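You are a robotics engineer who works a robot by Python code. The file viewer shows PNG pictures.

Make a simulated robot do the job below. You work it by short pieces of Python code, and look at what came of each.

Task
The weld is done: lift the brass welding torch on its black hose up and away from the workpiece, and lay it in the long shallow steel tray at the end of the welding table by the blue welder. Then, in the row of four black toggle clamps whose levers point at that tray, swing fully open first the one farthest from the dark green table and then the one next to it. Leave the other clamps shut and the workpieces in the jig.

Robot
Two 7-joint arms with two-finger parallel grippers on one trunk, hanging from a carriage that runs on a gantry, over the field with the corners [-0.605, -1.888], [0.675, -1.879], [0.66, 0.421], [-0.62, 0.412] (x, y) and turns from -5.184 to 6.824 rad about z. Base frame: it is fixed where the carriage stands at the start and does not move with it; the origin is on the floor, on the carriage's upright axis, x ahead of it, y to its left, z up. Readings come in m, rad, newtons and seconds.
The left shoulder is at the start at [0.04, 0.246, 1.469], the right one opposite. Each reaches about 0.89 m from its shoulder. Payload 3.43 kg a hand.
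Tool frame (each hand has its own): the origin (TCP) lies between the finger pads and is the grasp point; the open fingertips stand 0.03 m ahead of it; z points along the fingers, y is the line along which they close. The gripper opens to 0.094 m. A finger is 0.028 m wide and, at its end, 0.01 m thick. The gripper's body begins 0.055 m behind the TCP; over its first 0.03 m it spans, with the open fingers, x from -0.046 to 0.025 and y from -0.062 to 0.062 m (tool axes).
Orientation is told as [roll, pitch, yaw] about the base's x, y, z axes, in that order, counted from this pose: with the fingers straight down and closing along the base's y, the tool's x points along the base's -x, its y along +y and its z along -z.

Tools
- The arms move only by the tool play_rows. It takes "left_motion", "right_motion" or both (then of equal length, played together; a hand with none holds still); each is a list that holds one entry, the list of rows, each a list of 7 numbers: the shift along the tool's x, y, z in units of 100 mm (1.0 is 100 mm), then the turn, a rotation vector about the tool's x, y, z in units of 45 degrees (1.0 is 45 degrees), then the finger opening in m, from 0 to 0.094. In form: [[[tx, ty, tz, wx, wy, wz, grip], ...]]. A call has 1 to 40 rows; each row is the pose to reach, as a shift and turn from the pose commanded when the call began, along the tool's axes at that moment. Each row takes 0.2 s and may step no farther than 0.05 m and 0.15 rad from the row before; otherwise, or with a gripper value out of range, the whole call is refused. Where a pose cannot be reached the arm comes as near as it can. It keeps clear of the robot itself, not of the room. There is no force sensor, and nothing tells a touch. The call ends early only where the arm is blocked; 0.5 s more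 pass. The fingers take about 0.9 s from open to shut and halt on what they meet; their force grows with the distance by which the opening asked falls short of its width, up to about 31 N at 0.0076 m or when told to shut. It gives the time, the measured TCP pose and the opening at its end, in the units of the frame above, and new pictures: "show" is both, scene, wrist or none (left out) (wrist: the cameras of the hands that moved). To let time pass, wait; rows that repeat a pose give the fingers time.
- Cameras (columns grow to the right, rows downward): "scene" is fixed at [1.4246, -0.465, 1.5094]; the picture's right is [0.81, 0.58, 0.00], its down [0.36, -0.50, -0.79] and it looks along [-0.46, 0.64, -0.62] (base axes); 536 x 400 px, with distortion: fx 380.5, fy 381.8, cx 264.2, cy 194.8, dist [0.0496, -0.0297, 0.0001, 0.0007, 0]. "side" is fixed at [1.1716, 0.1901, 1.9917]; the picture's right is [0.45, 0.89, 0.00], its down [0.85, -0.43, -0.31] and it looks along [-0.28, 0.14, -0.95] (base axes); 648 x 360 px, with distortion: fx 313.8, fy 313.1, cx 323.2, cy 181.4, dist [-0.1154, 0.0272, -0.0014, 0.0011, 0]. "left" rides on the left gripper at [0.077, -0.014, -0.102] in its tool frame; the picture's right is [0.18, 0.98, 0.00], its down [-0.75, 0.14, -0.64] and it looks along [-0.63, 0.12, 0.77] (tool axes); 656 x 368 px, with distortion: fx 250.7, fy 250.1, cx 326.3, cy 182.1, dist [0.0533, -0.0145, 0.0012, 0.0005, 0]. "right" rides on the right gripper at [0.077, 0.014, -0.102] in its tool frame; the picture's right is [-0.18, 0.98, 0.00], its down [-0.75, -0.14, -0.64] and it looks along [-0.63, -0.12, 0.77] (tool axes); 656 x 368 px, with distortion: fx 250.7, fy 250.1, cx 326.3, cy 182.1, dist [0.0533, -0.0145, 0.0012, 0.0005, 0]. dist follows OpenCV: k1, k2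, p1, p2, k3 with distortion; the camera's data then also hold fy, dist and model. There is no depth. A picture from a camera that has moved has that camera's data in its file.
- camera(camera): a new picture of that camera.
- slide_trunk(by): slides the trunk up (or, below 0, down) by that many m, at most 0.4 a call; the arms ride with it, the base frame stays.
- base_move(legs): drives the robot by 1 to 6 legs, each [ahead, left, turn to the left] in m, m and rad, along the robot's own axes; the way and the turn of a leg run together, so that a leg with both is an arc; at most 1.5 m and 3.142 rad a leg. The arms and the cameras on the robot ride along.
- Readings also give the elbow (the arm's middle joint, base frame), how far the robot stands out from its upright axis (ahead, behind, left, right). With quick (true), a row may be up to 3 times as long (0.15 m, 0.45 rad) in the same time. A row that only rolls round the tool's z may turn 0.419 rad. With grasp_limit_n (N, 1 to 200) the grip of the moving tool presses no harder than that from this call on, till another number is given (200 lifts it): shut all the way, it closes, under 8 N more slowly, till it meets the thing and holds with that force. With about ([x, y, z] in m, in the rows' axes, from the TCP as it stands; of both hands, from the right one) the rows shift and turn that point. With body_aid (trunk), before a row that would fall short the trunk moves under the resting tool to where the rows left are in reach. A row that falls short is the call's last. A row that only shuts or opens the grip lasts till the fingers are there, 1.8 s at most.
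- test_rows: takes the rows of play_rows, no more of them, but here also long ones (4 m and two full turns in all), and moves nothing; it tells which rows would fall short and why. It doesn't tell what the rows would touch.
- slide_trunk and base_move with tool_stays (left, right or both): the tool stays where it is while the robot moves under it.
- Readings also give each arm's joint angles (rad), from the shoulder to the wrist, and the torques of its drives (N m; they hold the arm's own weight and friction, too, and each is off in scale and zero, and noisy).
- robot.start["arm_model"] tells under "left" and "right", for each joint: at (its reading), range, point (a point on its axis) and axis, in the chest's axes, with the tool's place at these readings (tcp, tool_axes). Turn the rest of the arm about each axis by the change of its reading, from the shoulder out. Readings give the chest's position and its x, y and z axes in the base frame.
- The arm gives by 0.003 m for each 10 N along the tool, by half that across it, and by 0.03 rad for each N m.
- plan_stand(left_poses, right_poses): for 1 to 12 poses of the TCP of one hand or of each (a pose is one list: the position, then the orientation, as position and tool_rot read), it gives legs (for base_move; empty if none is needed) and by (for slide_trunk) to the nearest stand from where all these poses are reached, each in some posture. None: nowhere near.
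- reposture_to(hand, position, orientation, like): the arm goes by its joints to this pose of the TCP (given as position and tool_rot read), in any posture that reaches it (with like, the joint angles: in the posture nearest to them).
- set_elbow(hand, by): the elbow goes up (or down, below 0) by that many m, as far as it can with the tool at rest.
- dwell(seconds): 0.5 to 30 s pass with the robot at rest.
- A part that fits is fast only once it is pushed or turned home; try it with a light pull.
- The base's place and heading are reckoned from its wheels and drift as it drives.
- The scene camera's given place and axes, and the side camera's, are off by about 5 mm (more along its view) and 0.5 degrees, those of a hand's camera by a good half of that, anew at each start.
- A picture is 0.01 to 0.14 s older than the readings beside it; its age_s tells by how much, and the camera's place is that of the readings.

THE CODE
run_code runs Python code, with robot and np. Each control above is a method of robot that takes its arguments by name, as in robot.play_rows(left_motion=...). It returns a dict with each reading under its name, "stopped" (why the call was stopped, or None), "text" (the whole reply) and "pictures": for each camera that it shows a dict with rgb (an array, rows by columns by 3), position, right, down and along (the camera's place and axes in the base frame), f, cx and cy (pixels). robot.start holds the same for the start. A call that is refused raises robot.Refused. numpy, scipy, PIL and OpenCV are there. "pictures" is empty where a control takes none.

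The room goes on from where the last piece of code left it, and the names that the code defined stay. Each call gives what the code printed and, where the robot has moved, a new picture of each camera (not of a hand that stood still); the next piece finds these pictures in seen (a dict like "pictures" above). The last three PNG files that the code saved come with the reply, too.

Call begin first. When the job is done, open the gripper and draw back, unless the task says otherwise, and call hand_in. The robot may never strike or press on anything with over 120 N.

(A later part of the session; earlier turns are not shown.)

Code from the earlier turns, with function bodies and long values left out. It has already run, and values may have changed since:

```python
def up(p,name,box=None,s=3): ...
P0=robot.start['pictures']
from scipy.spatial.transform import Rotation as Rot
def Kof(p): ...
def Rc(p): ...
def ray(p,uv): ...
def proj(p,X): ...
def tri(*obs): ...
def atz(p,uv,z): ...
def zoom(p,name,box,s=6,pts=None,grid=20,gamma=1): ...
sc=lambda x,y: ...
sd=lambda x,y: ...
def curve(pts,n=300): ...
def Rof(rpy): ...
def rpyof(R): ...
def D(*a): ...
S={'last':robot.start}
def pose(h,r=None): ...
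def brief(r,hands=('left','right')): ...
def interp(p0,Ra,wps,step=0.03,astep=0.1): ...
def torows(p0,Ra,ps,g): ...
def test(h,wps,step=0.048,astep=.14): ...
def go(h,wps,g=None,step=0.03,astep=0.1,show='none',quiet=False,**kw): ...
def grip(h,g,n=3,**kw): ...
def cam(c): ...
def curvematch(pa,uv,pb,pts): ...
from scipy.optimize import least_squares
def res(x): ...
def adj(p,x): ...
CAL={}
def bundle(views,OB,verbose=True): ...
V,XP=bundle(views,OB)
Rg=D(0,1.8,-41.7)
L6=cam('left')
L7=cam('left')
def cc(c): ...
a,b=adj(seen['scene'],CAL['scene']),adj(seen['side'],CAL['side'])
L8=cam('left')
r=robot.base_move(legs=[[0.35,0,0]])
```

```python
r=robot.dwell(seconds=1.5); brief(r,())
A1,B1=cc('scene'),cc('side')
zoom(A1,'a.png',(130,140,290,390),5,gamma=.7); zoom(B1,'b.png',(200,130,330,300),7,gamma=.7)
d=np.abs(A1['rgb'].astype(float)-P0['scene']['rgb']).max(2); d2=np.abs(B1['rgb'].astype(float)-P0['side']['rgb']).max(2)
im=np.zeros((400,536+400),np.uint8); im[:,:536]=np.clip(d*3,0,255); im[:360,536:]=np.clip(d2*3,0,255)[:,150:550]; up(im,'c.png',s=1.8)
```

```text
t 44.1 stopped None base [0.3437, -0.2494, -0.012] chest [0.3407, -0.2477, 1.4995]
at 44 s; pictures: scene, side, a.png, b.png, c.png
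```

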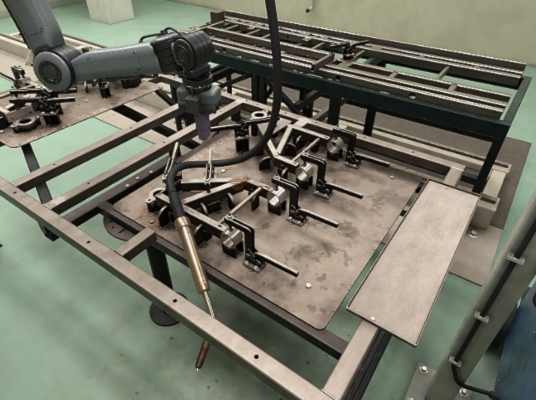

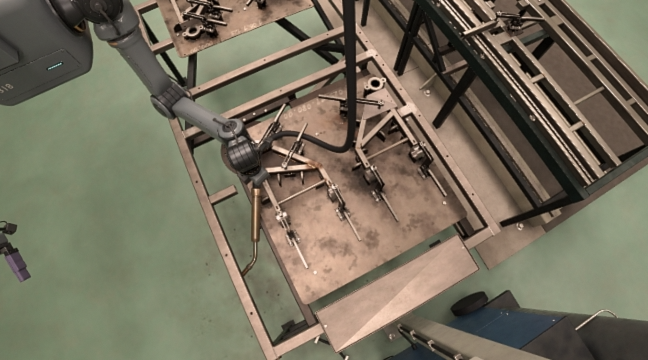

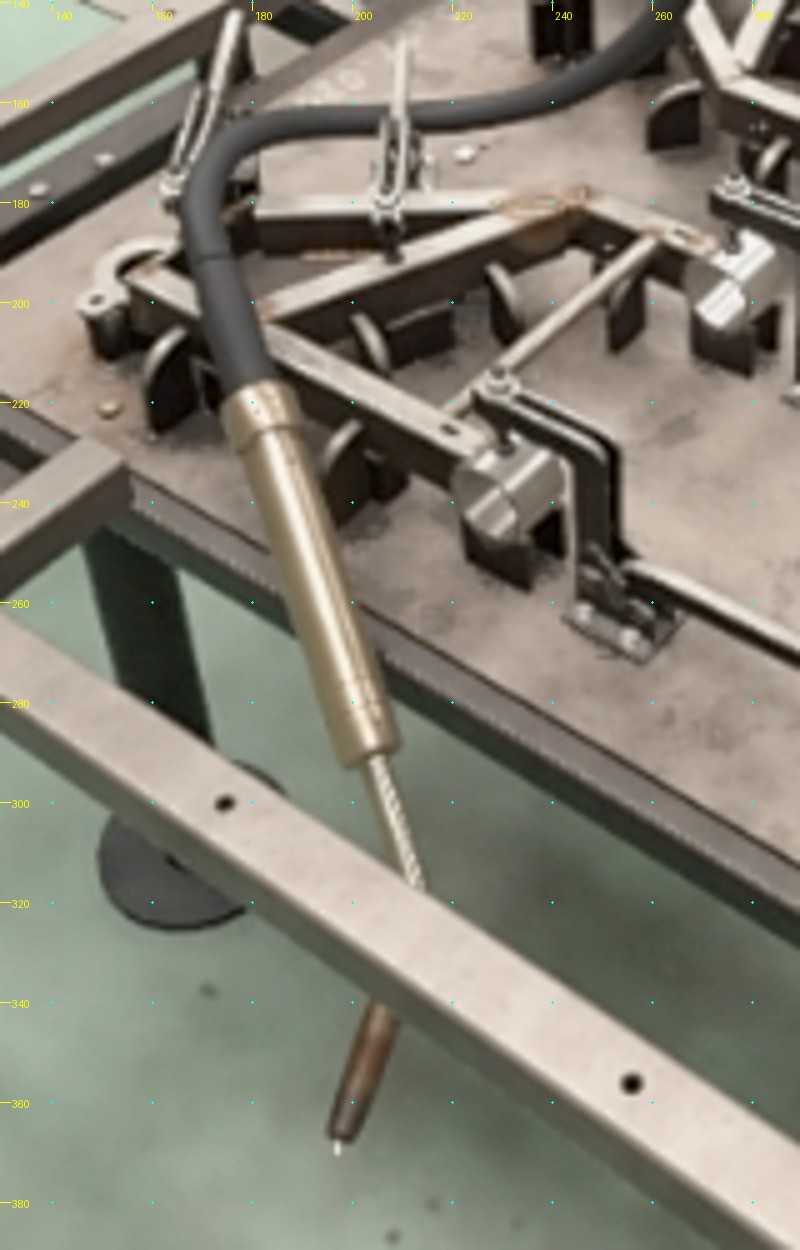

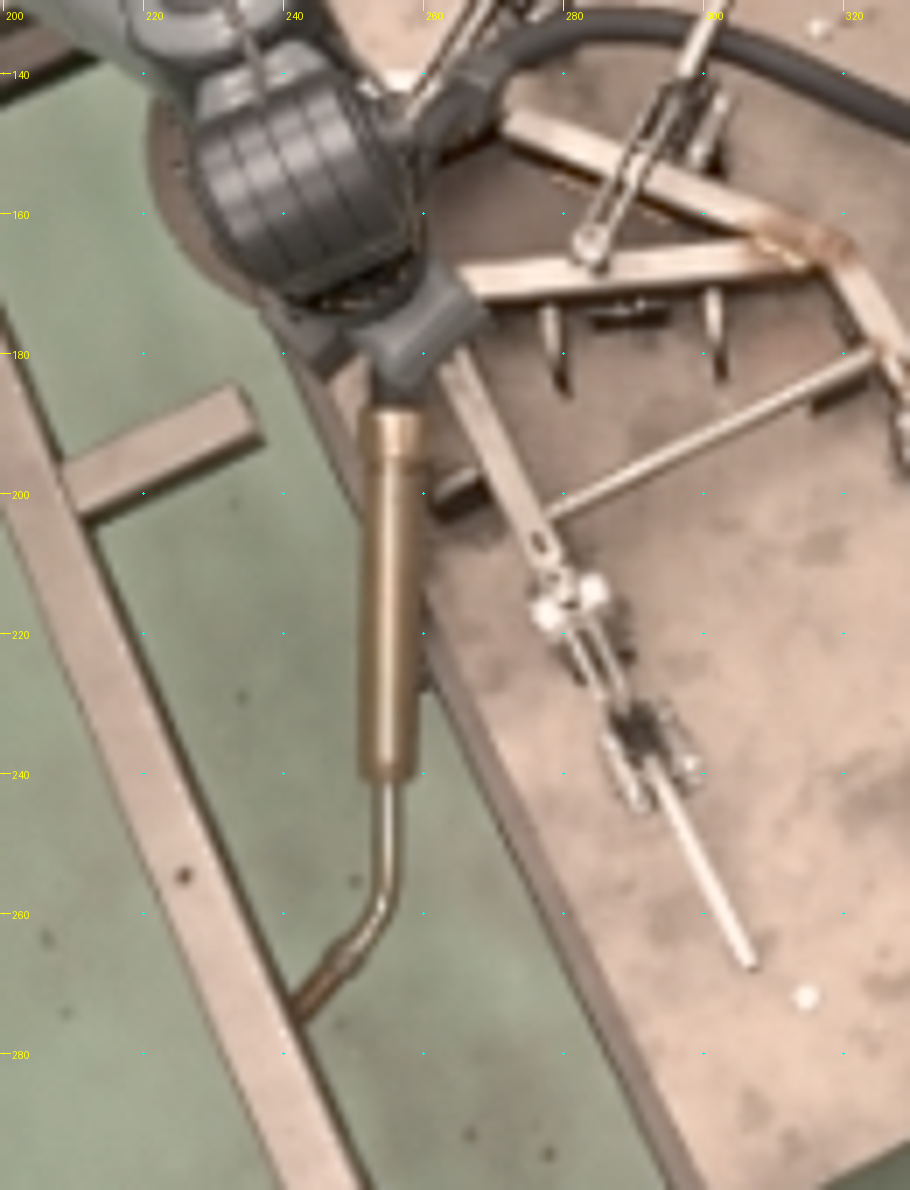

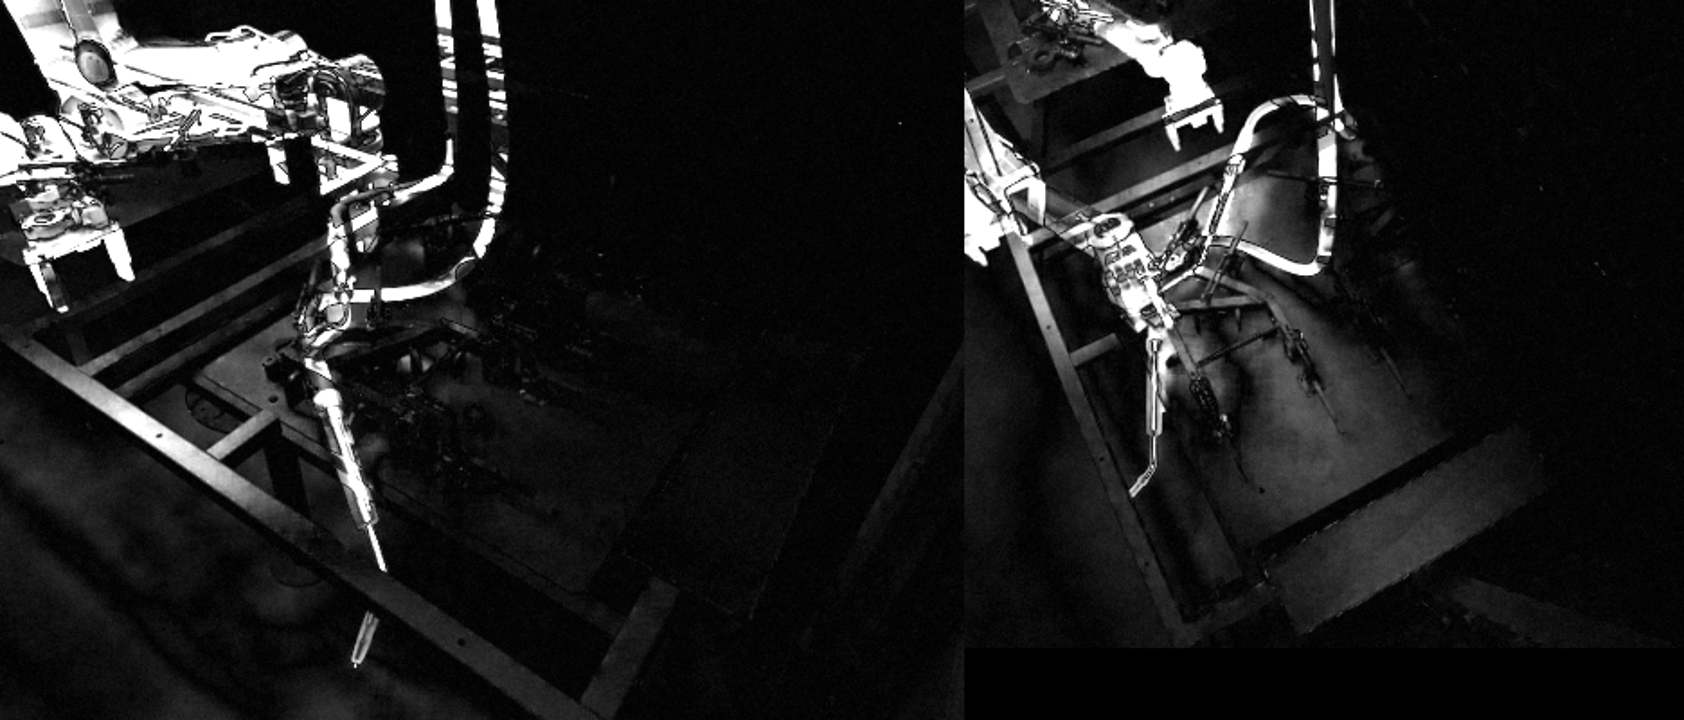

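```python
def match(pa,uvs,pb,pts,th=0.015):
    cd=curve(pts,150)
    for uv in uvs:
        rs=[tri((pa,uv),(pb,q)) for q in cd]; e=np.array([r[1][0] for r in rs])
        idx=[i for i in range(len(e)) if (i==0 or e[i]<=e[i-1]) and (i==len(e)-1 or e[i]<=e[i+1]) and e[i]<th]
        print(uv,[(i,rs[i][0].round(3).tolist(),float(e[i])) for i in idx])
print('rear',tri((A1,(181.5,218.5)),(B1,(256.3,188))))
print('front',tri((A1,(203.7,289)),(B1,(255,241))))
print('bend',tri((A1,(213,318)),(B1,(254.5,259))))
print(atz(A1,(197.5,367),0.55),atz(A1,(197.5,367),0.6),atz(A1,(197.5,367),0.65))
match(A1,[(172,191),(170,180),(175,168),(188,164),(208,163),(230,161),(250,153),(265,139),(275,115),(278,80),(275,40),(272,5)],B1,[(262,149),(270,140),(280,134.5),(290,133),(300,135),(315,141),(328,147.5),(340,150),(348,146),(351,135),(351,100),(350,50),(348,0)])
r=go('left',[((0.62,0.10,1.02),D(0,0,-10))],g=0.094)
M1=cc('left'); zoom(M1,'a.png',(100,0,656,240),2.8)
r=go('left',[((0.50,0.20,0.98),D(0,0,60))],g=0.094)
M2=cc('left'); zoom(M2,'b.png',(100,0,656,240),2.8)
```

```text
rear (array([0.7017, 0.1095, 0.7233]), [0.0004, 0.0004])
front (array([0.8848, 0.0017, 0.6294]), [0.002, 0.002])
bend (array([ 0.9496, -0.0367,  0.5932]), [0.0013, 0.0013])
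[ 0.9897 -0.1478  0.55  ] [ 1.0124 -0.1641  0.6   ] [ 1.0351 -0.1805  0.65  ]
(172, 191) [(9, [0.471, 0.27, 0.627], 0.0), (139, [-2.508, 2.553, -2.121], 0.0009)]
(170, 180) [(0, [0.561, 0.202, 0.756], 0.0015), (144, [-2.352, 2.432, -1.773], 0.0026)]
(175, 168) [(3, [0.573, 0.22, 0.799], 0.0001), (142, [-1.564, 1.933, -0.98], 0.0019)]
(188, 164) [(16, [0.534, 0.312, 0.751], 0.0004), (131, [-0.807, 1.479, -0.39], 0.0017)]
(208, 163) [(27, [0.564, 0.382, 0.73], 0.0006), (113, [-0.161, 1.093, 0.075], 0.0)]
(230, 161) [(38, [0.631, 0.431, 0.738], 0.0011), (93, [0.276, 0.829, 0.395], 0.0003)]
(250, 153) [(47, [0.703, 0.458, 0.785], 0.0004), (77, [0.535, 0.671, 0.618], 0.001)]
(265, 139) [(54, [0.754, 0.481, 0.849], 0.0009), (66, [0.69, 0.567, 0.788], 0.0005)]
(275, 115) [(59, [0.788, 0.487, 0.946], 0.0001)]
(278, 80) [(53, [0.845, 0.413, 1.099], 0.0004), (66, [0.802, 0.479, 1.068], 0.0004)]
(275, 40) [(46, [0.87, 0.358, 1.223], 0.0004), (78, [0.791, 0.475, 1.182], 0.0007), (79, [0.787, 0.479, 1.181], 0.0007)]
(272, 5) [(39, [0.882, 0.324, 1.309], 0.0006), (90, [0.781, 0.471, 1.271], 0.0002)]
t 46.7 stopped None base [0.3437, -0.2493, -0.012] chest [0.3416, -0.2468, 1.4978]
  left [0.6197, 0.0987, 1.0205] [-0.2  0.1 -9.9] op 0.0933 
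    q [-0.342, -0.213, 0.456, 2.155, -0.164, -1.761, -0.501] tq [0.54, -0.24, -1.31, 9.08, -0.01, 0.02, -0.06] elb [0.2973, -0.0579, 1.1722]
t 50.3 stopped None base [0.3437, -0.2494, -0.012] chest [0.3406, -0.2479, 1.4992]
  left [0.5008, 0.2007, 0.9786] [ 0.1 -0.4 59.9] op 0.0933 
    q [-0.38, -0.216, 0.651, 2.051, 0.951, -1.646, -0.574] tq [-0.42, 3.05, -0.4, 8.51, -0.02, 0.11, -0.07] elb [0.2811, -0.0552, 1.1794]
at 50 s; pictures: scene, left, side, a.png, b.png
```

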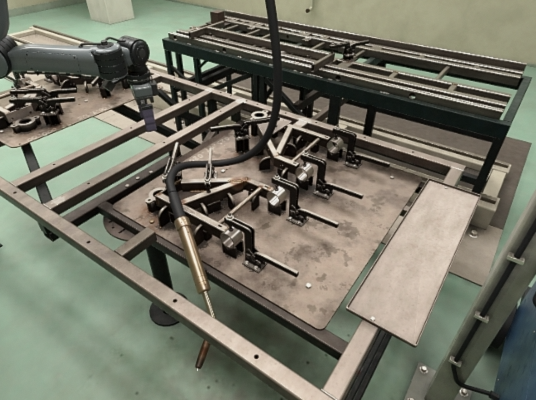

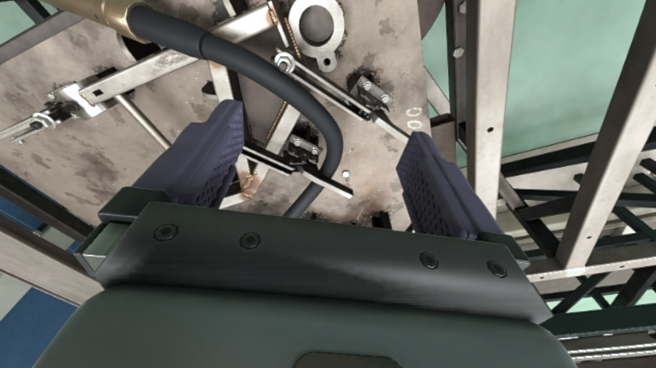

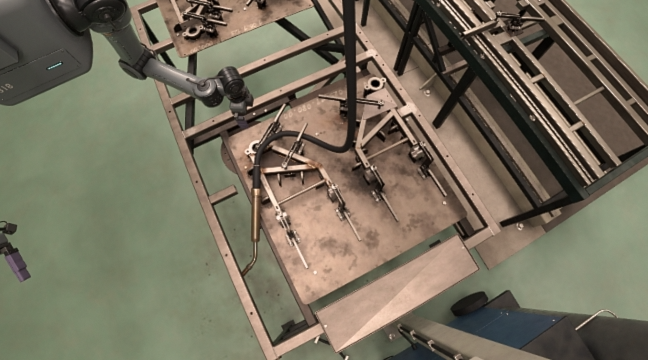

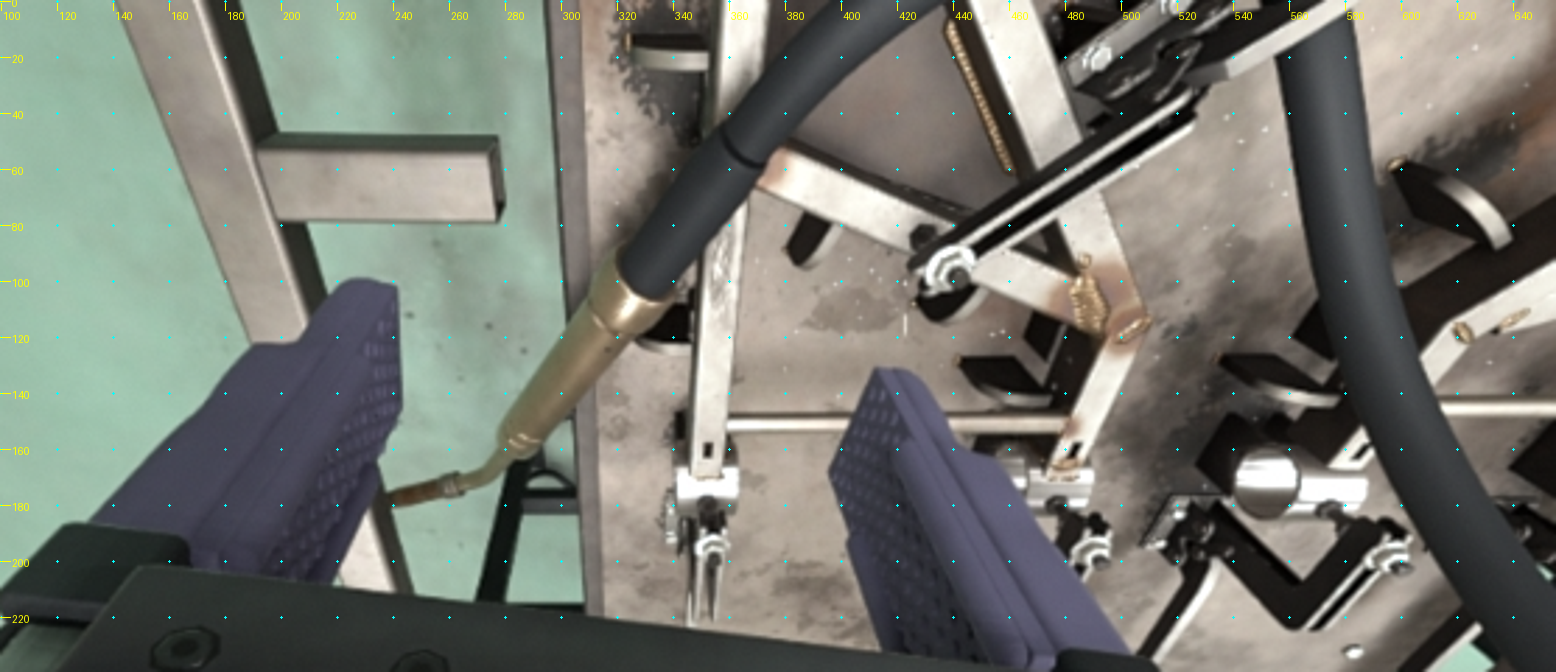

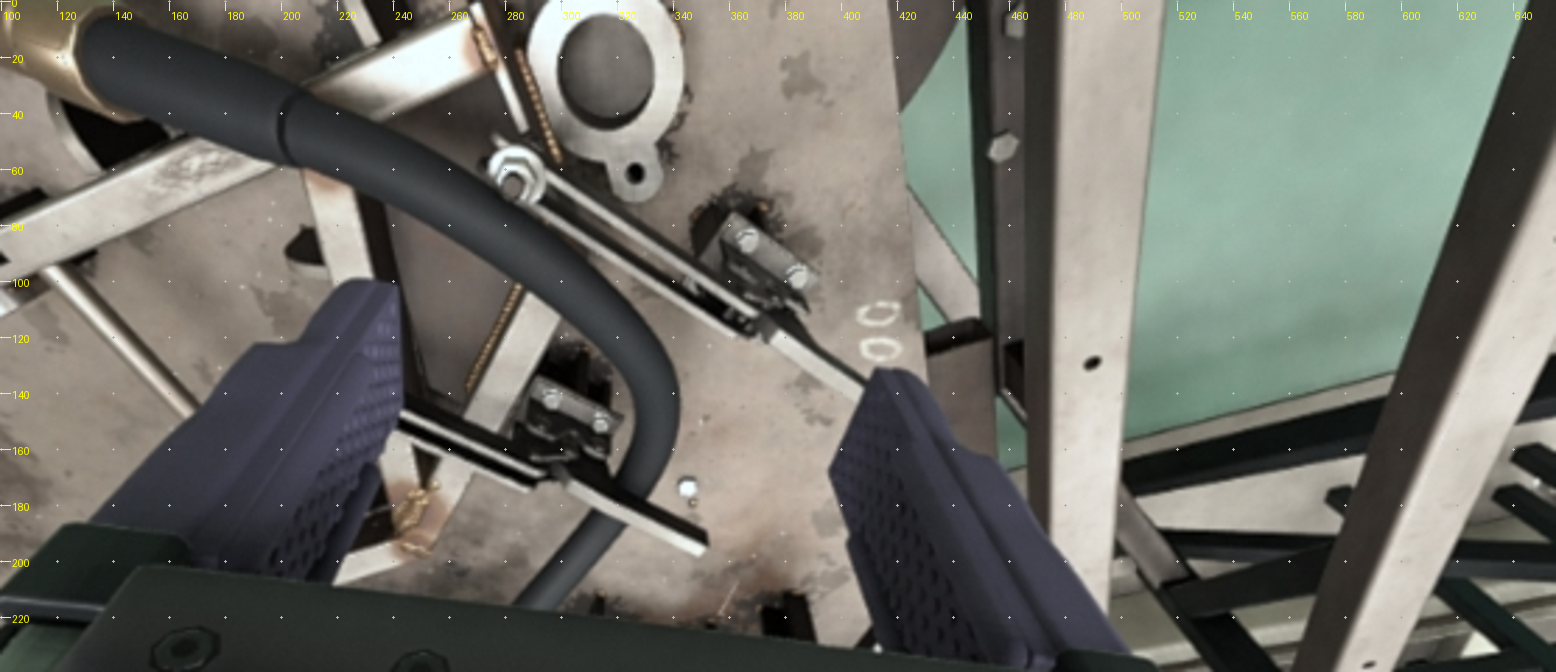

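```python
import time
for n,p in zip('abc',(L6,L7,L8)): zoom(p,n+'.png',(260,0,430,230),4)
```

```text
at 50 s; pictures: a.png, b.png, c.png
```

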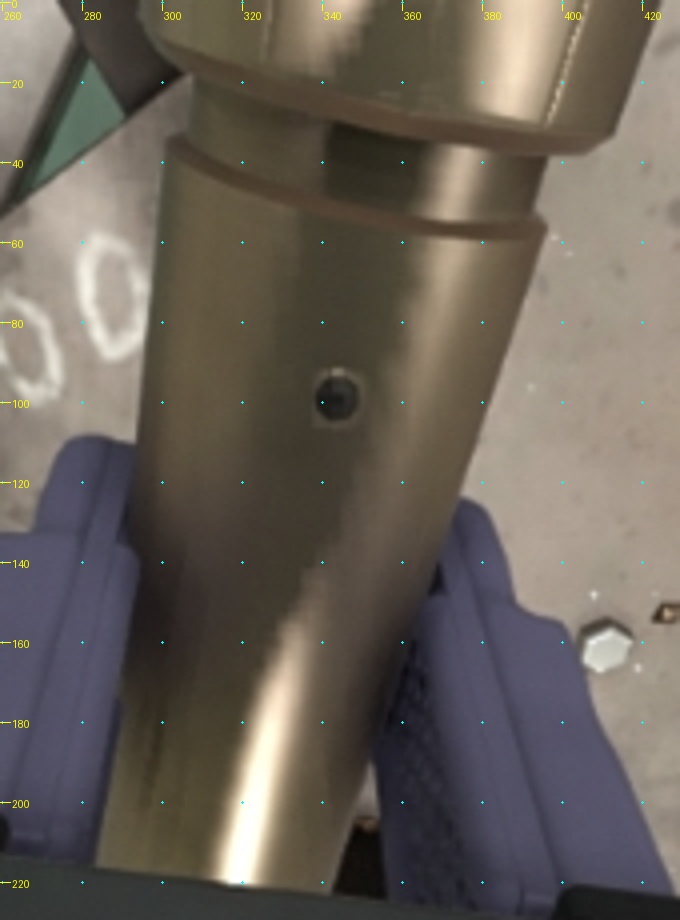

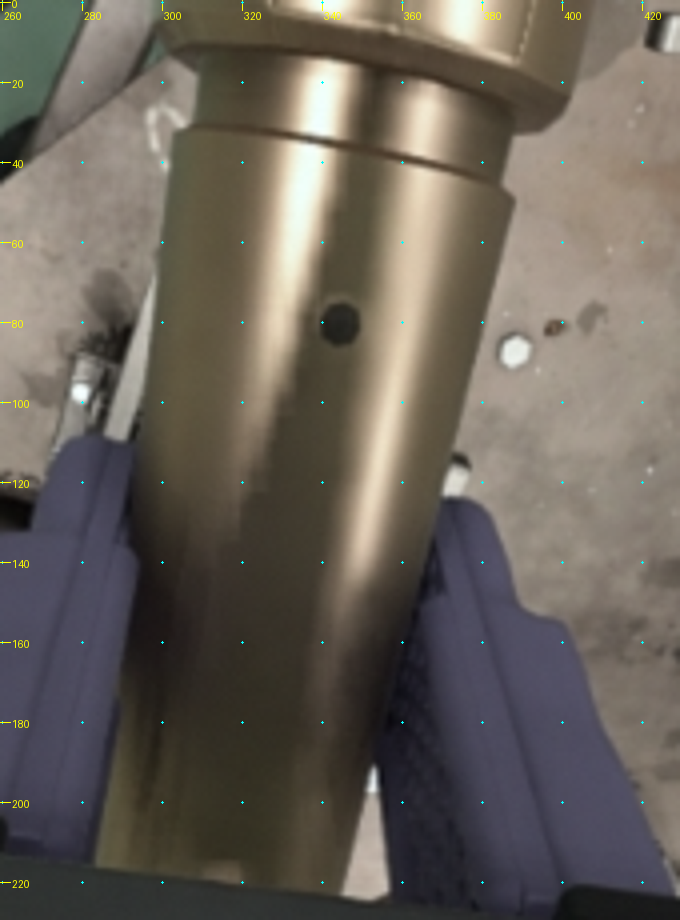

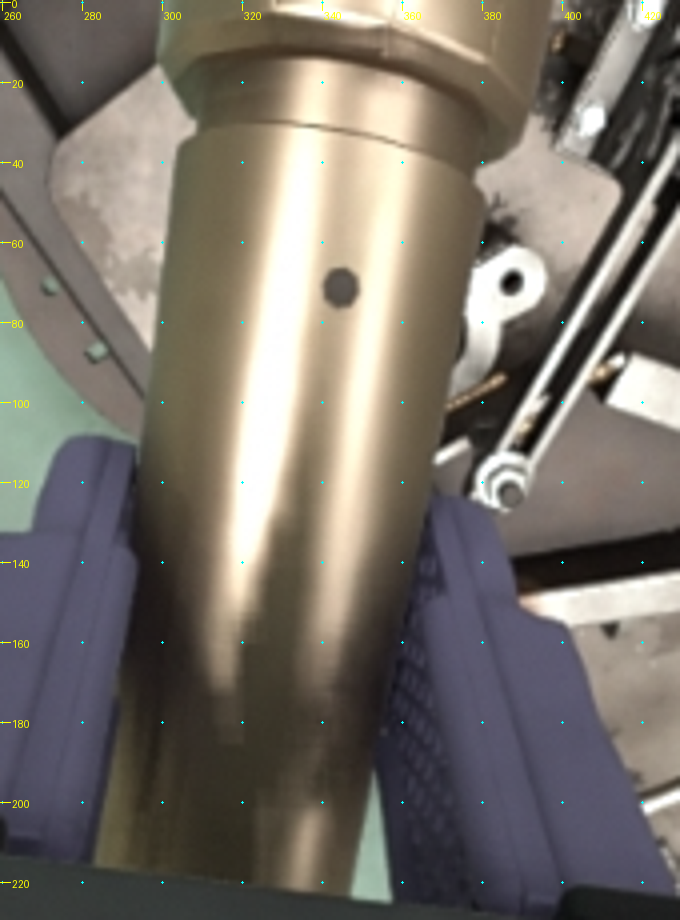

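```python
def toolcam(h):
    s=1 if h=='left' else -1
    p=P0[h]; pos,R=pose(h,robot.start)
    q=dict(p); q['position']=np.array([0.077,-0.014*s,-0.102])
    Rr=R.T@Rc(p); q['right'],q['down'],q['along']=Rr.T
    return adj(q,CAL[h])
TC={h:toolcam(h) for h in('left','right')}
def inhand(pts,h='left',rad=0.0195,dot=None):
    p=TC[h]
    def res(x):
        a=np.array([0,x[0],x[1]]);u=np.array([1,x[2],x[3]]);u/=np.linalg.norm(u);o=[]
        for uv in pts:
            c,d=ray(p,uv);n=np.cross(d,u);n/=np.linalg.norm(n);o.append(abs(n@(a-c))-rad)
        return o
    f=least_squares(res,[0,.01,0,0]);x=f.x
    out='y %.4f z %.4f yaw %.1f rear-down %.1f res %.4f'%(x[0],x[1],np.degrees(np.arctan(x[2])),np.degrees(np.arctan(x[3])),np.abs(f.fun).max())
    if dot:
        a=np.array([0,x[0],x[1]]);u=np.array([1,x[2],x[3]]);u/=np.linalg.norm(u);c,d=ray(p,dot)
        ts=np.linspace(0.02,.2,2000);P=c+ts[:,None]*d-a;dd=np.linalg.norm(P-np.outer(P@u,u),axis=1);i=np.argmax(dd<rad);out+=' dot along %.4f'%(P[i]@u)
    print(out)
inhand([(300.3,40),(293.5,105),(283,214),(395.5,58),(375,121),(341.5,223)],dot=(343.7,99))
inhand([(302,37),(293.5,108),(282.5,214),(387.7,51),(369.7,122),(344.7,223)],dot=(344.5,80.3))
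inhand([(303.3,38),(294.3,108),(282,214),(381,52),(367.3,122),(346.3,223)],dot=(344.7,71.3))
```

```text
y -0.0000 z 0.0143 yaw -0.3 rear-down 0.7 res 0.0001 dot along 0.0369
y -0.0001 z 0.0175 yaw -0.5 rear-down 13.5 res 0.0003 dot along 0.0367
y -0.0001 z 0.0208 yaw -0.4 rear-down 23.7 res 0.0002 dot along 0.0360
at 50 s; pictures: none, as the robot has not moved
```

```python
from scipy.optimize import minimize
ANC=np.array([0.657,0.473,1.97])
def rod(p0,d0,Lh,k,T0=None,N=36,floor=None):
    # weight per length = 1, EI = k ; from torch end p0 (direction d0) to anchor
    l=Lh/N
    if T0 is None:
        c=curve([p0,p0+d0*0.15,(p0+d0*.3+ANC)/2*[1,1,0]+[0,0.1,p0[2]-.05],ANC-[0,0,0.7],ANC],N+1); T0=np.diff(c,axis=0); T0/=np.linalg.norm(T0,axis=1)[:,None]
    def E(x,pen):
        v=x.reshape(N,3);n=np.linalg.norm(v,axis=1)[:,None];t=v/n
        tt=np.vstack([d0,t,[0,0,1]]);dt=np.diff(tt,axis=0);wt=np.ones((N+1,1));wt[0]=wt[-1]=2
        e=k/(2*l)*np.sum(wt*dt**2);gd=k/l*wt*dt;g=gd[:-1]-gd[1:]
        P=p0+l*np.cumsum(t,axis=0);gP=np.zeros((N,3));e+=l*P[:,2].sum();gP[:,2]+=l
        r=P[-1]-ANC;e+=pen/2*r@r;gP[-1]+=pen*r
        if floor is not None:
            f=np.minimum(P[:,2]-floor,0);e+=50*(f**2).sum();gP[:,2]+=100*f
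        g=g+l*np.cumsum(gP[::-1],axis=0)[::-1]
        g=(g-t*np.sum(g*t,1)[:,None])/n
        return e,g.ravel()
    x=T0.ravel()
    for pen in(20,1000): x=minimize(E,x,args=(pen,),jac=True,method='L-BFGS-B',options=dict(maxiter=3000,ftol=1e-14,gtol=1e-8)).x
    t=x.reshape(N,3);t=t/np.linalg.norm(t,axis=1)[:,None];P=np.vstack([p0,p0+l*np.cumsum(t,axis=0)])
    F=-1000*(P[-1]-ANC)-[0,0,Lh];M=2*k/l*np.cross(d0,t[0])
    return P,t,F,M
def tdir(yaw,up_): y,u=np.radians([yaw,up_]); return np.array([np.cos(y)*np.cos(u),np.sin(y)*np.cos(u),np.sin(u)])
data=[(np.array([0.4157,0.16,1.0409-.0208]),tdir(-41.5,21.9),np.array([(380,302),(430,322),(480,345),(540,357),(600,360),(660,345),(700,312),(730,255),(748,180),(754,90),(755,2)])/3,np.array([(450,195),(490,193),(540,207),(590,232),(640,270),(680,297),(710,300),(728,270),(736,180),(738,80),(738,2)])/3+[100,0]),
(np.array([0.4151,0.4098,1.0405-.0175]),tdir(-41.5,11.7),np.array([(340,277),(420,305),(500,332),(580,348),(635,335),(662,270),(668,160),(658,2)])/4+[100,0],np.array([(420,132),(470,124),(530,143),(590,190),(635,250),(670,340),(650,240),(635,120),(622,2)])/4+[200,0])]
def rres(x):
    o=[]
    for g,u,a,b in data:
        P,t,F,M=rod(g-u*x[2],-u,x[0],x[1]);c=curve(P,500)
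        for p,uv in((V['Sc'],a),(V['Sd'],b)):
            q=proj(p,c[:400]);o+=list(np.min(np.linalg.norm(q[None]-uv[:,None],axis=2),1))
    return np.array(o)
best=[]
for x2 in (0.1,0.17):
  for Lh in(1.55,1.6,1.65,1.7,1.75,1.8,1.85):
    for k in(0.005,0.01,0.02,0.04,0.08):
        best.append((np.sqrt((rres([Lh,k,x2])**2).mean()),Lh,k,x2))
best.sort();print(np.array(best[:8]))
```

```text
[[7.572  1.75   0.02   0.17  ]
 [7.8419 1.8    0.02   0.17  ]
 [8.1421 1.65   0.01   0.17  ]
 [8.7857 1.6    0.01   0.1   ]
 [8.7944 1.65   0.01   0.1   ]
 [9.0904 1.6    0.01   0.17  ]
 [9.2074 1.85   0.02   0.17  ]
 [9.3607 1.7    0.02   0.17  ]]
at 50 s; pictures: none, as the robot has not moved
```

```python
def ev(name,g,yaw,up_,back=0.17,Lh=1.68,k=0.015,floor=None):
    u=tdir(yaw,up_);g=np.array(g);p0=g-u*back;P,t,F,M=rod(p0,-u,Lh,k,floor=floor)
    Mg=M+np.cross(p0-g,F);n=tdir(yaw+90,0)
    print(name,'F/w',F.round(2),'M reardown %.3f'%(-Mg@n),'yaw %.3f'%(Mg@np.cross(u,n)),'zmin',P[P[:,2].argmin()].round(2));return P
ev('L6',(0.415,0.43,0.785),-41.7,-2)
ev('.89',(0.415,0.41,0.88),-41.7,-2)
ev('L7',(0.415,0.41,1.023),-41.5,11.7)
ev('L8',(0.415,0.16,1.02),-41.5,21.9)
ev('drop',(0.45,0.15,1.03),-70,22)
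ev('drop2',(0.8,0.15,1.03),-70,22)
for g,yaw,u in [((0.70,0.12,0.78),-35,-15),((0.62,0.2,0.82),-45,-5),((0.55,0.28,0.82),-50,0),((0.55,0.28,0.9),-50,0),((0.7,0.15,0.92),-60,0),((0.9,0.15,0.92),-60,0),((1.1,0.25,0.9),-70,0),((1.33,0.4,0.88),-80,0),((1.33,0.48,0.735),-82,0)]:
    P=ev(str(g),g,yaw,u)
print(P[::2])
```

```text
L6 F/w [ 0.04 -0.23 -0.41] M reardown 0.110 yaw -0.058 zmin [0.24 0.71 0.78]
.89 F/w [ 0.01 -0.21 -0.38] M reardown 0.134 yaw -0.052 zmin [0.29 0.76 0.82]
L7 F/w [-0.01 -0.17 -0.3 ] M reardown 0.146 yaw -0.040 zmin [0.39 0.73 0.82]
L8 F/w [ 0.03 -0.13 -0.35] M reardown 0.129 yaw -0.045 zmin [0.31 0.51 0.8 ]
drop F/w [-0.08 -0.16 -0.43] M reardown 0.141 yaw -0.008 zmin [0.49 0.58 0.8 ]
drop2 F/w [ 0.11 -0.22 -0.53] M reardown 0.172 yaw -0.003 zmin [0.62 0.59 0.79]
(0.7, 0.12, 0.78) F/w [ 0.05 -0.19 -0.54] M reardown 0.168 yaw -0.011 zmin [0.42 0.48 0.79]
(0.62, 0.2, 0.82) F/w [ 0.   -0.21 -0.51] M reardown 0.160 yaw -0.009 zmin [0.41 0.57 0.78]
(0.55, 0.28, 0.82) F/w [-0.02 -0.22 -0.47] M reardown 0.145 yaw -0.019 zmin [0.4  0.67 0.77]
(0.55, 0.28, 0.9) F/w [-0.06 -0.21 -0.46] M reardown 0.158 yaw -0.011 zmin [0.44 0.69 0.81]
(0.7, 0.15, 0.92) F/w [-0.01 -0.25 -0.56] M reardown 0.187 yaw 0.014 zmin [0.54 0.63 0.8 ]
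(0.9, 0.15, 0.92) F/w [ 0.15 -0.18 -0.57] M reardown 0.191 yaw -0.005 zmin [0.62 0.58 0.8 ]
(1.1, 0.25, 0.9) F/w [ 0.12 -0.1  -0.49] M reardown 0.163 yaw 0.015 zmin [0.79 0.64 0.8 ]
(1.33, 0.4, 0.88) F/w [-0.05 -0.13 -0.38] M reardown 0.120 yaw 0.091 zmin [1.11 0.74 0.83]
(1.33, 0.48, 0.735) F/w [-0.13 -0.19 -0.27] M reardown 0.053 yaw 0.128 zmin [1.29 0.69 0.73]
[[1.3063 0.6483 0.735 ]
 [1.2665 0.7316 0.7347]
 [1.1904 0.7838 0.7429]
 [1.1023 0.8018 0.7661]
 [1.0182 0.7933 0.8053]
 [0.9459 0.7684 0.8584]
 [0.887  0.7355 0.9228]
 [0.8404 0.7003 0.9955]
 [0.8038 0.6661 1.0742]
 [0.7748 0.6345 1.1571]
 [0.7513 0.6059 1.2428]
 [0.7319 0.5804 1.3304]
 [0.7154 0.5577 1.4194]
 [0.7011 0.5373 1.5094]
 [0.6885 0.5191 1.6   ]
 [0.6774 0.503  1.6913]
 [0.6679 0.489  1.7831]
 [0.6605 0.4782 1.8755]
 [0.6571 0.4732 1.9686]]
at 50 s; pictures: none, as the robot has not moved
```

```python
AM=robot.start['arm_model']
def fk(h,q):
    m=AM[h];R=np.eye(3);t=np.zeros(3);pts=[];axs=[]
    for i in range(7):
        a=np.array(m['axis'][i]);a=a/np.linalg.norm(a);p=np.array(m['point'][i])
        pts.append(R@p+t);axs.append(R@a)
        Ri=Rot.from_rotvec(a*(q[i]-m['at'][i])).as_matrix();t=R@(p-Ri@p)+t;R=R@Ri
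    return R@np.array(m['tcp'])+t,R@np.array(m['tool_axes']).T,np.array(pts),np.array(axs)
def Rz(a): return Rot.from_euler('z',a).as_matrix()
def ik(h,stand,p,R,q0=None,tries=6):
    x,y,hd,z=stand;B=Rz(hd);pc=B.T@(np.array(p)-[x,y,z]);Rc_=B.T@R
    rg=np.array(AM[h]['range']);mid=rg.mean(1);hw=(rg[:,1]-rg[:,0])/2;best=None;rs=np.random.RandomState(0)
    def res(q):
        a,b,_,_=fk(h,q);return np.r_[(a-pc)*100,Rot.from_matrix(b@Rc_.T).as_rotvec()*30,0.3*((q-mid)/hw)**3]
    for i in range(tries):
        s=(np.array(q0 if q0 is not None else AM[h]['at']) if i==0 else mid+hw*rs.uniform(-.7,.7,7))
        f=least_squares(res,np.clip(s,rg[:,0]+.01,rg[:,1]-.01),bounds=(rg[:,0],rg[:,1]),max_nfev=60)
        if best is None or f.cost<best.cost: best=f
    q=best.x;pts=fk(h,q)[2]@B.T+[x,y,z]
    return q,np.linalg.norm(best.fun[:6]),np.min(np.minimum(q-rg[:,0],rg[:,1]-q)),pts[3],pts[5]
gA=(np.array([0.75,0.081,0.698]),D(0,53,-30.5)); gB=(np.array([0.6,0.22,0.83]),D(0,32,-45)); gT=(np.array([1.31,0.52,0.752]),D(0,30,-72))
for h,sts in [('left',[(0.66,-0.6,-30,1.3),(0.66,-0.5,0,1.3),(0.66,-0.45,-30,1.35),(0.66,-0.35,-30,1.4),(0.66,-0.45,-60,1.3),(0.5,-0.4,0,1.35)]),('right',[(0.6,-0.45,90,1.3),(0.66,-0.3,90,1.35),(0.66,-0.3,60,1.35),(0.5,-0.3,90,1.35)])]:
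    for s in sts:
        st=(s[0],s[1],np.radians(s[2]),s[3])
        for g in(gA,gB):
            q,e,m,el,wr=ik(h,st,*g,tries=3);print(h,s,q.round(2),'e %.2f m %.2f'%(e,m),el.round(2))
for h,sts in [('left',[(0.66,0,-30,1.2),(0.66,0.0,-45,1.25),(0.66,-0.1,-45,1.2)]),('right',[(0.66,0.1,60,1.2),(0.66,0.05,90,1.2)])]:
    for s in sts:
        st=(s[0],s[1],np.radians(s[2]),s[3]);q,e,m,el,wr=ik(h,st,*gT,tries=3);print('T',h,s,q.round(2),'e %.2f m %.2f'%(e,m),el.round(2))
```

```text
left (0.66, -0.6, -30, 1.3) [-0.5   0.23  1.01  0.89  0.77 -1.21 -1.76] e 0.00 m 0.63 [ 0.75 -0.25  1.01]
left (0.66, -0.6, -30, 1.3) [2.18 2.01 1.53 0.89 0.45 0.07 1.47] e 0.00 m 0.56 [ 0.84 -0.08  1.2 ]
left (0.66, -0.5, 0, 1.3) [-0.44  0.48  0.22  1.37 -0.3  -1.75 -0.44] e 0.00 m 0.26 [ 0.6  -0.09  1.02]
left (0.66, -0.5, 0, 1.3) [-0.61  0.17  1.27  1.68 -0.58 -1.38 -1.34] e 0.00 m 0.55 [ 0.52 -0.17  1.02]
left (0.66, -0.45, -30, 1.35) [-0.74  0.28  0.57  1.16 -0.84 -1.41  0.22] e 0.00 m 0.41 [ 0.7  -0.06  1.09]
left (0.66, -0.45, -30, 1.35) [ 2.27  1.87  1.68  1.47  0.23 -0.32  1.27] e 0.00 m 0.70 [0.89 0.06 1.26]
left (0.66, -0.35, -30, 1.4) [-0.6   0.27  0.3   1.06 -0.9  -1.39  0.52] e 0.00 m 0.55 [0.73 0.01 1.12]
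left (0.66, -0.35, -30, 1.4) [ 2.36  1.95  1.79  1.61  0.05 -0.54  1.25] e 0.00 m 0.60 [0.88 0.16 1.29]
left (0.66, -0.45, -60, 1.3) [ 2.47  2.24  1.79  1.2  -0.39  0.09  1.88] e 0.00 m 0.32 [ 1.04 -0.12  1.11]
left (0.66, -0.45, -60, 1.3) [ 2.04  2.54  1.52  0.98  0.61 -0.2   1.62] e 0.01 m 0.02 [ 0.9  -0.05  1.17]
left (0.5, -0.4, 0, 1.35) [ 0.21  0.39 -0.1   0.72 -0.83 -1.74  0.2 ] e 0.00 m 0.27 [ 0.64 -0.03  1.05]
left (0.5, -0.4, 0, 1.35) [-0.55  0.26  0.78  1.76 -0.63 -1.58 -0.81] e 0.00 m 0.43 [ 0.39 -0.05  1.06]
right (0.6, -0.45, 90, 1.3) [ 0.78  0.58 -1.72  1.03  0.01  0.32 -2.2 ] e 0.00 m 0.80 [ 1.01 -0.2   1.08]
right (0.6, -0.45, 90, 1.3) [ 1.14  0.1  -1.56  0.73 -0.67 -0.11 -1.88] e 0.00 m 0.50 [ 0.85 -0.1   1.16]
right (0.66, -0.3, 90, 1.35) [ 0.54  0.61 -1.76  1.27  0.22  0.09 -2.34] e 0.00 m 0.66 [ 1.07 -0.11  1.09]
right (0.66, -0.3, 90, 1.35) [ 0.88  0.24 -1.49  1.27 -0.56 -0.56 -1.83] e 0.00 m 0.64 [0.96 0.   1.14]
right (0.66, -0.3, 60, 1.35) [ 0.72  0.08 -1.93  0.83 -0.08  0.34 -2.4 ] e 0.00 m 0.48 [ 1.   -0.2   1.09]
right (0.66, -0.3, 60, 1.35) [ 0.73 -0.4  -1.29  0.65 -0.59 -0.5  -2.52] e 1.10 m 0.00 [ 0.86 -0.13  1.13]
right (0.5, -0.3, 90, 1.35) [ 0.52  0.83 -1.74  1.19  0.23  0.39 -2.33] e 0.00 m 0.68 [ 0.98 -0.14  1.13]
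right (0.5, -0.3, 90, 1.35) [ 0.73  0.61 -1.28  1.49 -0.6  -0.46 -2.03] e 0.01 m 0.86 [ 0.92 -0.06  1.14]
T left (0.66, 0, -30, 1.2) [ 0.2   0.78  0.52  0.91 -0.78 -1.57 -0.74] e 0.00 m 0.43 [1.01 0.37 0.98]
T left (0.66, 0.0, -45, 1.25) [-0.23  0.8   0.88  0.83 -0.78 -1.36 -0.7 ] e 0.00 m 0.64 [1.02 0.35 1.03]
T left (0.66, -0.1, -45, 1.2) [-0.28  0.94  1.04  0.62 -0.59 -1.28 -1.06] e 0.00 m 0.58 [1.04 0.27 1.02]
T right (0.66, 0.1, 60, 1.2) [ 1.01 -0.01  0.95  0.57  0.69 -1.18  1.  ] e 0.00 m 0.39 [1.06 0.26 1.04]
T right (0.66, 0.05, 90, 1.2) [ 0.79  1.34 -1.33  1.11 -0.55  0.33 -2.02] e 0.00 m 0.91 [1.23 0.17 1.13]
at 50 s; pictures: none, as the robot has not moved
```

```python
def base_to(x,y,hd,**kw):
    bx,by,bh=S['last']['robot x, y, heading'];d=Rz(bh).T@np.array([x-bx,y-by,0]);legs=[]
    if np.linalg.norm(d)>0.004: legs.append([float(d[0]),float(d[1]),0.])
    if abs(np.radians(hd)-bh)>0.01: legs.append([0.,0.,float(np.radians(hd)-bh)])
    r=robot.base_move(legs=legs,**kw);brief(r);return r
r=go('left',[((0.72,0.02,1.06),D(0,-10,0))],step=.04,astep=.13)
r=base_to(0.56,-0.36,90)
```

```text
t 52.6 stopped None base [0.3437, -0.2494, -0.012] chest [0.3414, -0.2486, 1.497]
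  left [0.7177, 0.0187, 1.0602] [ 0.1 -9.9 -0.1] op 0.0933 
    q [-0.211, 0.166, -0.143, 2.122, 0.583, -1.744, -0.372] tq [4.51, 1.53, -0.11, 8.95, 0.04, 0.25, -0.09] elb [0.3431, 0.0471, 1.1627]
t 58.1 stopped None base [0.5573, -0.3594, 1.58] chest [0.5579, -0.3596, 1.4982]
  left [0.2846, 0.0124, 1.0604] [ -0.1 -10.1  91.3] op 0.0933 
    q [-0.213, 0.162, -0.141, 2.122, 0.585, -1.744, -0.374] tq [4.57, 2.49, -0.58, 8.68, -0.04, 0.13, -0.01] elb [0.2617, -0.3623, 1.1642]
  right [0.8505, 0.1239, 1.2497] [ -0.3 -64.9  90.5] op 0.0942 
    q [-0.274, 0.565, 0.03, 2.375, -0.19, -0.937, 0.71] tq [7.91, 5.14, 7.42, 5.39, 0.69, 1.33, 0.08] elb [0.9867, -0.3607, 1.2143]
at 58 s; pictures: scene, right, left, side
```

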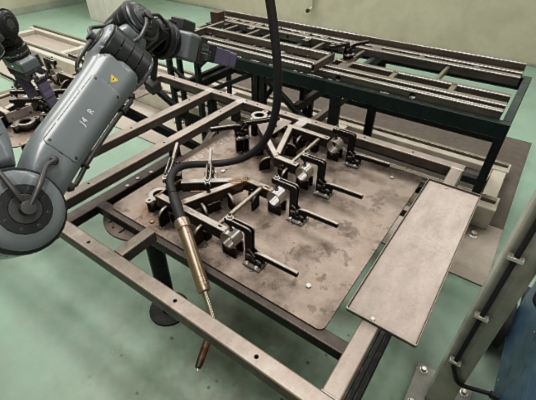

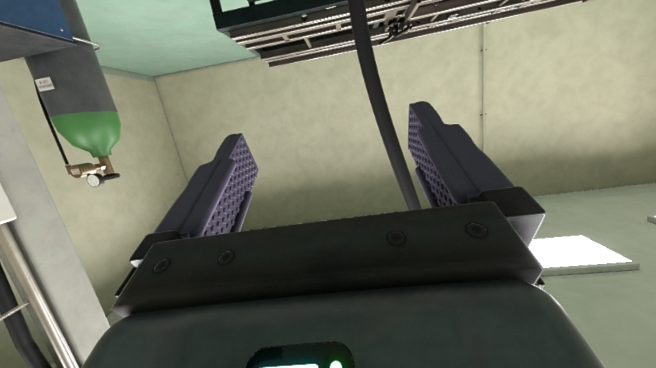

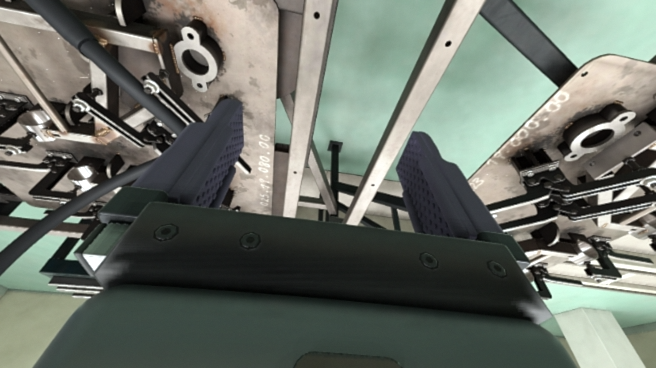

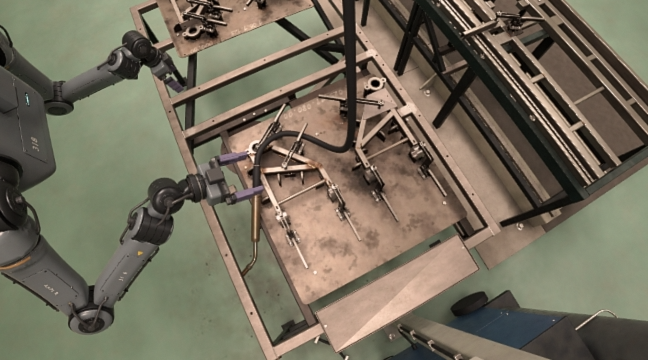

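```python
def stand(): 
    r=S['last'];b=r['robot x, y, heading'];return (r['chest position'][0],r['chest position'][1],b[2],r['chest position'][2])
def repost(h,p,R,q):
    r=robot.reposture_to(hand=h,position=list(map(float,p)),orientation=list(map(float,rpyof(R))),like=list(map(float,q)));brief(r,(h,));return r
hp=(np.array([0.80,0.05,1.05]),D(0,35,-30.5))
q,e,m,el,wr=ik('right',stand(),*hp,q0=[0.52,0.83,-1.74,1.19,0.23,0.39,-2.33],tries=1);print(q,e,m,el,wr)
r=repost('right',*hp,q)
```

```text
[ 0.6681  1.2124 -1.2845  1.9601 -0.5682 -0.1578 -2.1866] 0.0007998631160303802 0.5531443703051078 [ 1.1096 -0.2166  1.3883] [ 0.8939 -0.0053  1.2056]
t 62.4 stopped None base [0.5573, -0.3594, 1.578] chest [0.5586, -0.3599, 1.5001]
  right [0.7993, 0.0499, 1.0508] [ -0.1  34.8 -30.5] op 0.0942 
    q [0.616, 1.203, -1.222, 1.957, -0.59, -0.168, -2.197] tq [15.14, 6.22, 11.42, 2.49, 0.67, 0.64, 0.05] elb [1.1088, -0.2198, 1.3847]
at 62 s; pictures: scene, right, side
```

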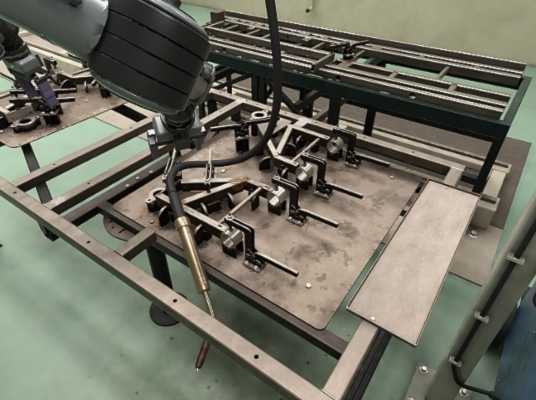

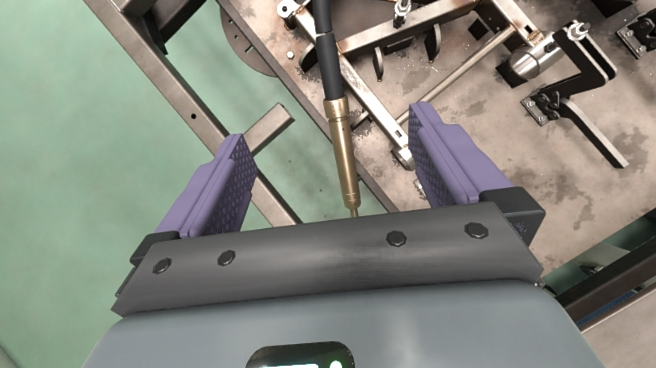

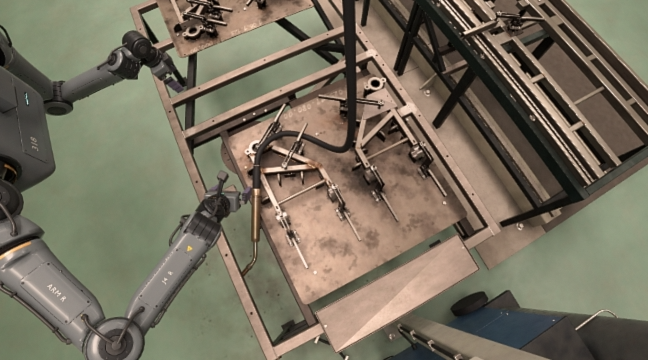

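```python
r=robot.slide_trunk(by=-0.16);brief(r)
r=go('left',[((0.34,0.19,0.92),D(0,-30,45))])
W1=cc('left'); zoom(W1,'c.png',(200,0,480,230),4,gamma=.7)
r=go('right',[((0.83,0.10,0.86),D(0,35,-30.5))])
N1=cc('right'); zoom(N1,'a.png',(170,0,480,230),4,gamma=.8)
r=go('right',[((0.77,0.01,0.85),D(0,35,-30.5))])
N2=cc('right'); zoom(N2,'b.png',(200,0,510,230),4,gamma=.8)
```

```text
t 65.0 stopped None base [0.5573, -0.3594, 1.578] chest [0.5587, -0.3606, 1.3373]
  left [0.285, 0.0122, 0.9012] [ -0.1 -10.   91.1] op 0.0933 
    q [-0.211, 0.164, -0.141, 2.124, 0.579, -1.745, -0.368] tq [4.03, 1.43, 0.03, 8.47, 0.04, 0.23, -0.07] elb [0.2625, -0.3605, 1.005]
  right [0.7998, 0.0504, 0.8904] [  0.   34.8 -30.5] op 0.0942 
    q [0.651, 1.21, -1.258, 1.963, -0.579, -0.162, -2.187] tq [14.08, 6.02, 10.99, 2.19, 0.82, 0.82, -0.08] elb [1.1104, -0.2146, 1.2263]
!! 0.084089535615319 t: 66.6
left_position: [0.3156, 0.11, 0.9113]
left_tool_rot: [-0.035, -0.369, 1.152]
left_opening: 0.0933
left_joint angles: [0.017, -0.213, 0.138, 1.925, 0.384, -1.627, -0.983]
left_joint torques: [7.93, -2.34, -2.89, 9.14, -0.15, 0.23, 0.01]
left_elbow: [0.3806, -0.2845, 1.0043]
left hand out of reach, approached as far as the arm can: row 6 (row 6: the arm would meet the robot's body; short by 0.021 m and 0.105 rad)
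right_position: [0.7998, 0.0487, 0.8911]
right_tool_rot: [-0.002, 0.608, -0.532]
right_opening: 0.0942
right_joint angles: [0.649, 1.21, -1.26, 1.962, -0.581, -0.164, -2.187]
right_joint torques: [14.94, 6.23, 11.26, 2.31, 0.76, 0.72, -0.01]
right_elbow: [1.1104, -0.2146, 1.2263]
left joints allow a turn about the tool's z of: [0.0, -4.538]
trunk travel left (down, up): [-0.491, 0.29]
robot x, y, heading: [0.5573, -0.3594, 1.578]
stands out: [0.517, 0.094, 0.333, 0.628]
chest position: [0.5586, -0.3607, 1.3373]
chest axes: [[-0.0091, 1.0, 0.0], [-1.0, -0.0091, 0.0], [0.0, 0.0, 1.0]]
t 66.6 stopped None base [0.5573, -0.3594, 1.578] chest [0.5586, -0.3607, 1.3373]
  left [0.3156, 0.11, 0.9113] [ -2.  -21.1  66. ] op 0.0933 
    q [0.017, -0.213, 0.138, 1.925, 0.384, -1.627, -0.983] tq [7.93, -2.34, -2.89, 9.14, -0.15, 0.23, 0.01] elb [0.3806, -0.2845, 1.0043]
t 67.7 stopped None base [0.5573, -0.3594, 1.578] chest [0.5585, -0.3608, 1.3373]
  right [0.8306, 0.1011, 0.8612] [ -0.1  34.8 -30.5] op 0.0942 
    q [0.689, 1.112, -1.253, 1.71, -0.616, -0.037, -2.278] tq [16.8, 6.53, 12.11, 2.02, 0.77, 0.92, -0.06] elb [1.0936, -0.1937, 1.209]
t 69.0 stopped None base [0.5573, -0.3594, 1.578] chest [0.5586, -0.3607, 1.3373]
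  right [0.767, 0.0103, 0.8496] [  0.3  35.4 -30.5] op 0.0942 
    q [0.525, 1.155, -1.306, 1.981, -0.429, -0.269, -2.269] tq [12.74, 6.6, 9.85, 3.27, 0.72, 0.92, -0.05] elb [1.101, -0.2235, 1.2022]
at 69 s; pictures: scene, right, left, side, c.png, a.png, b.png
```

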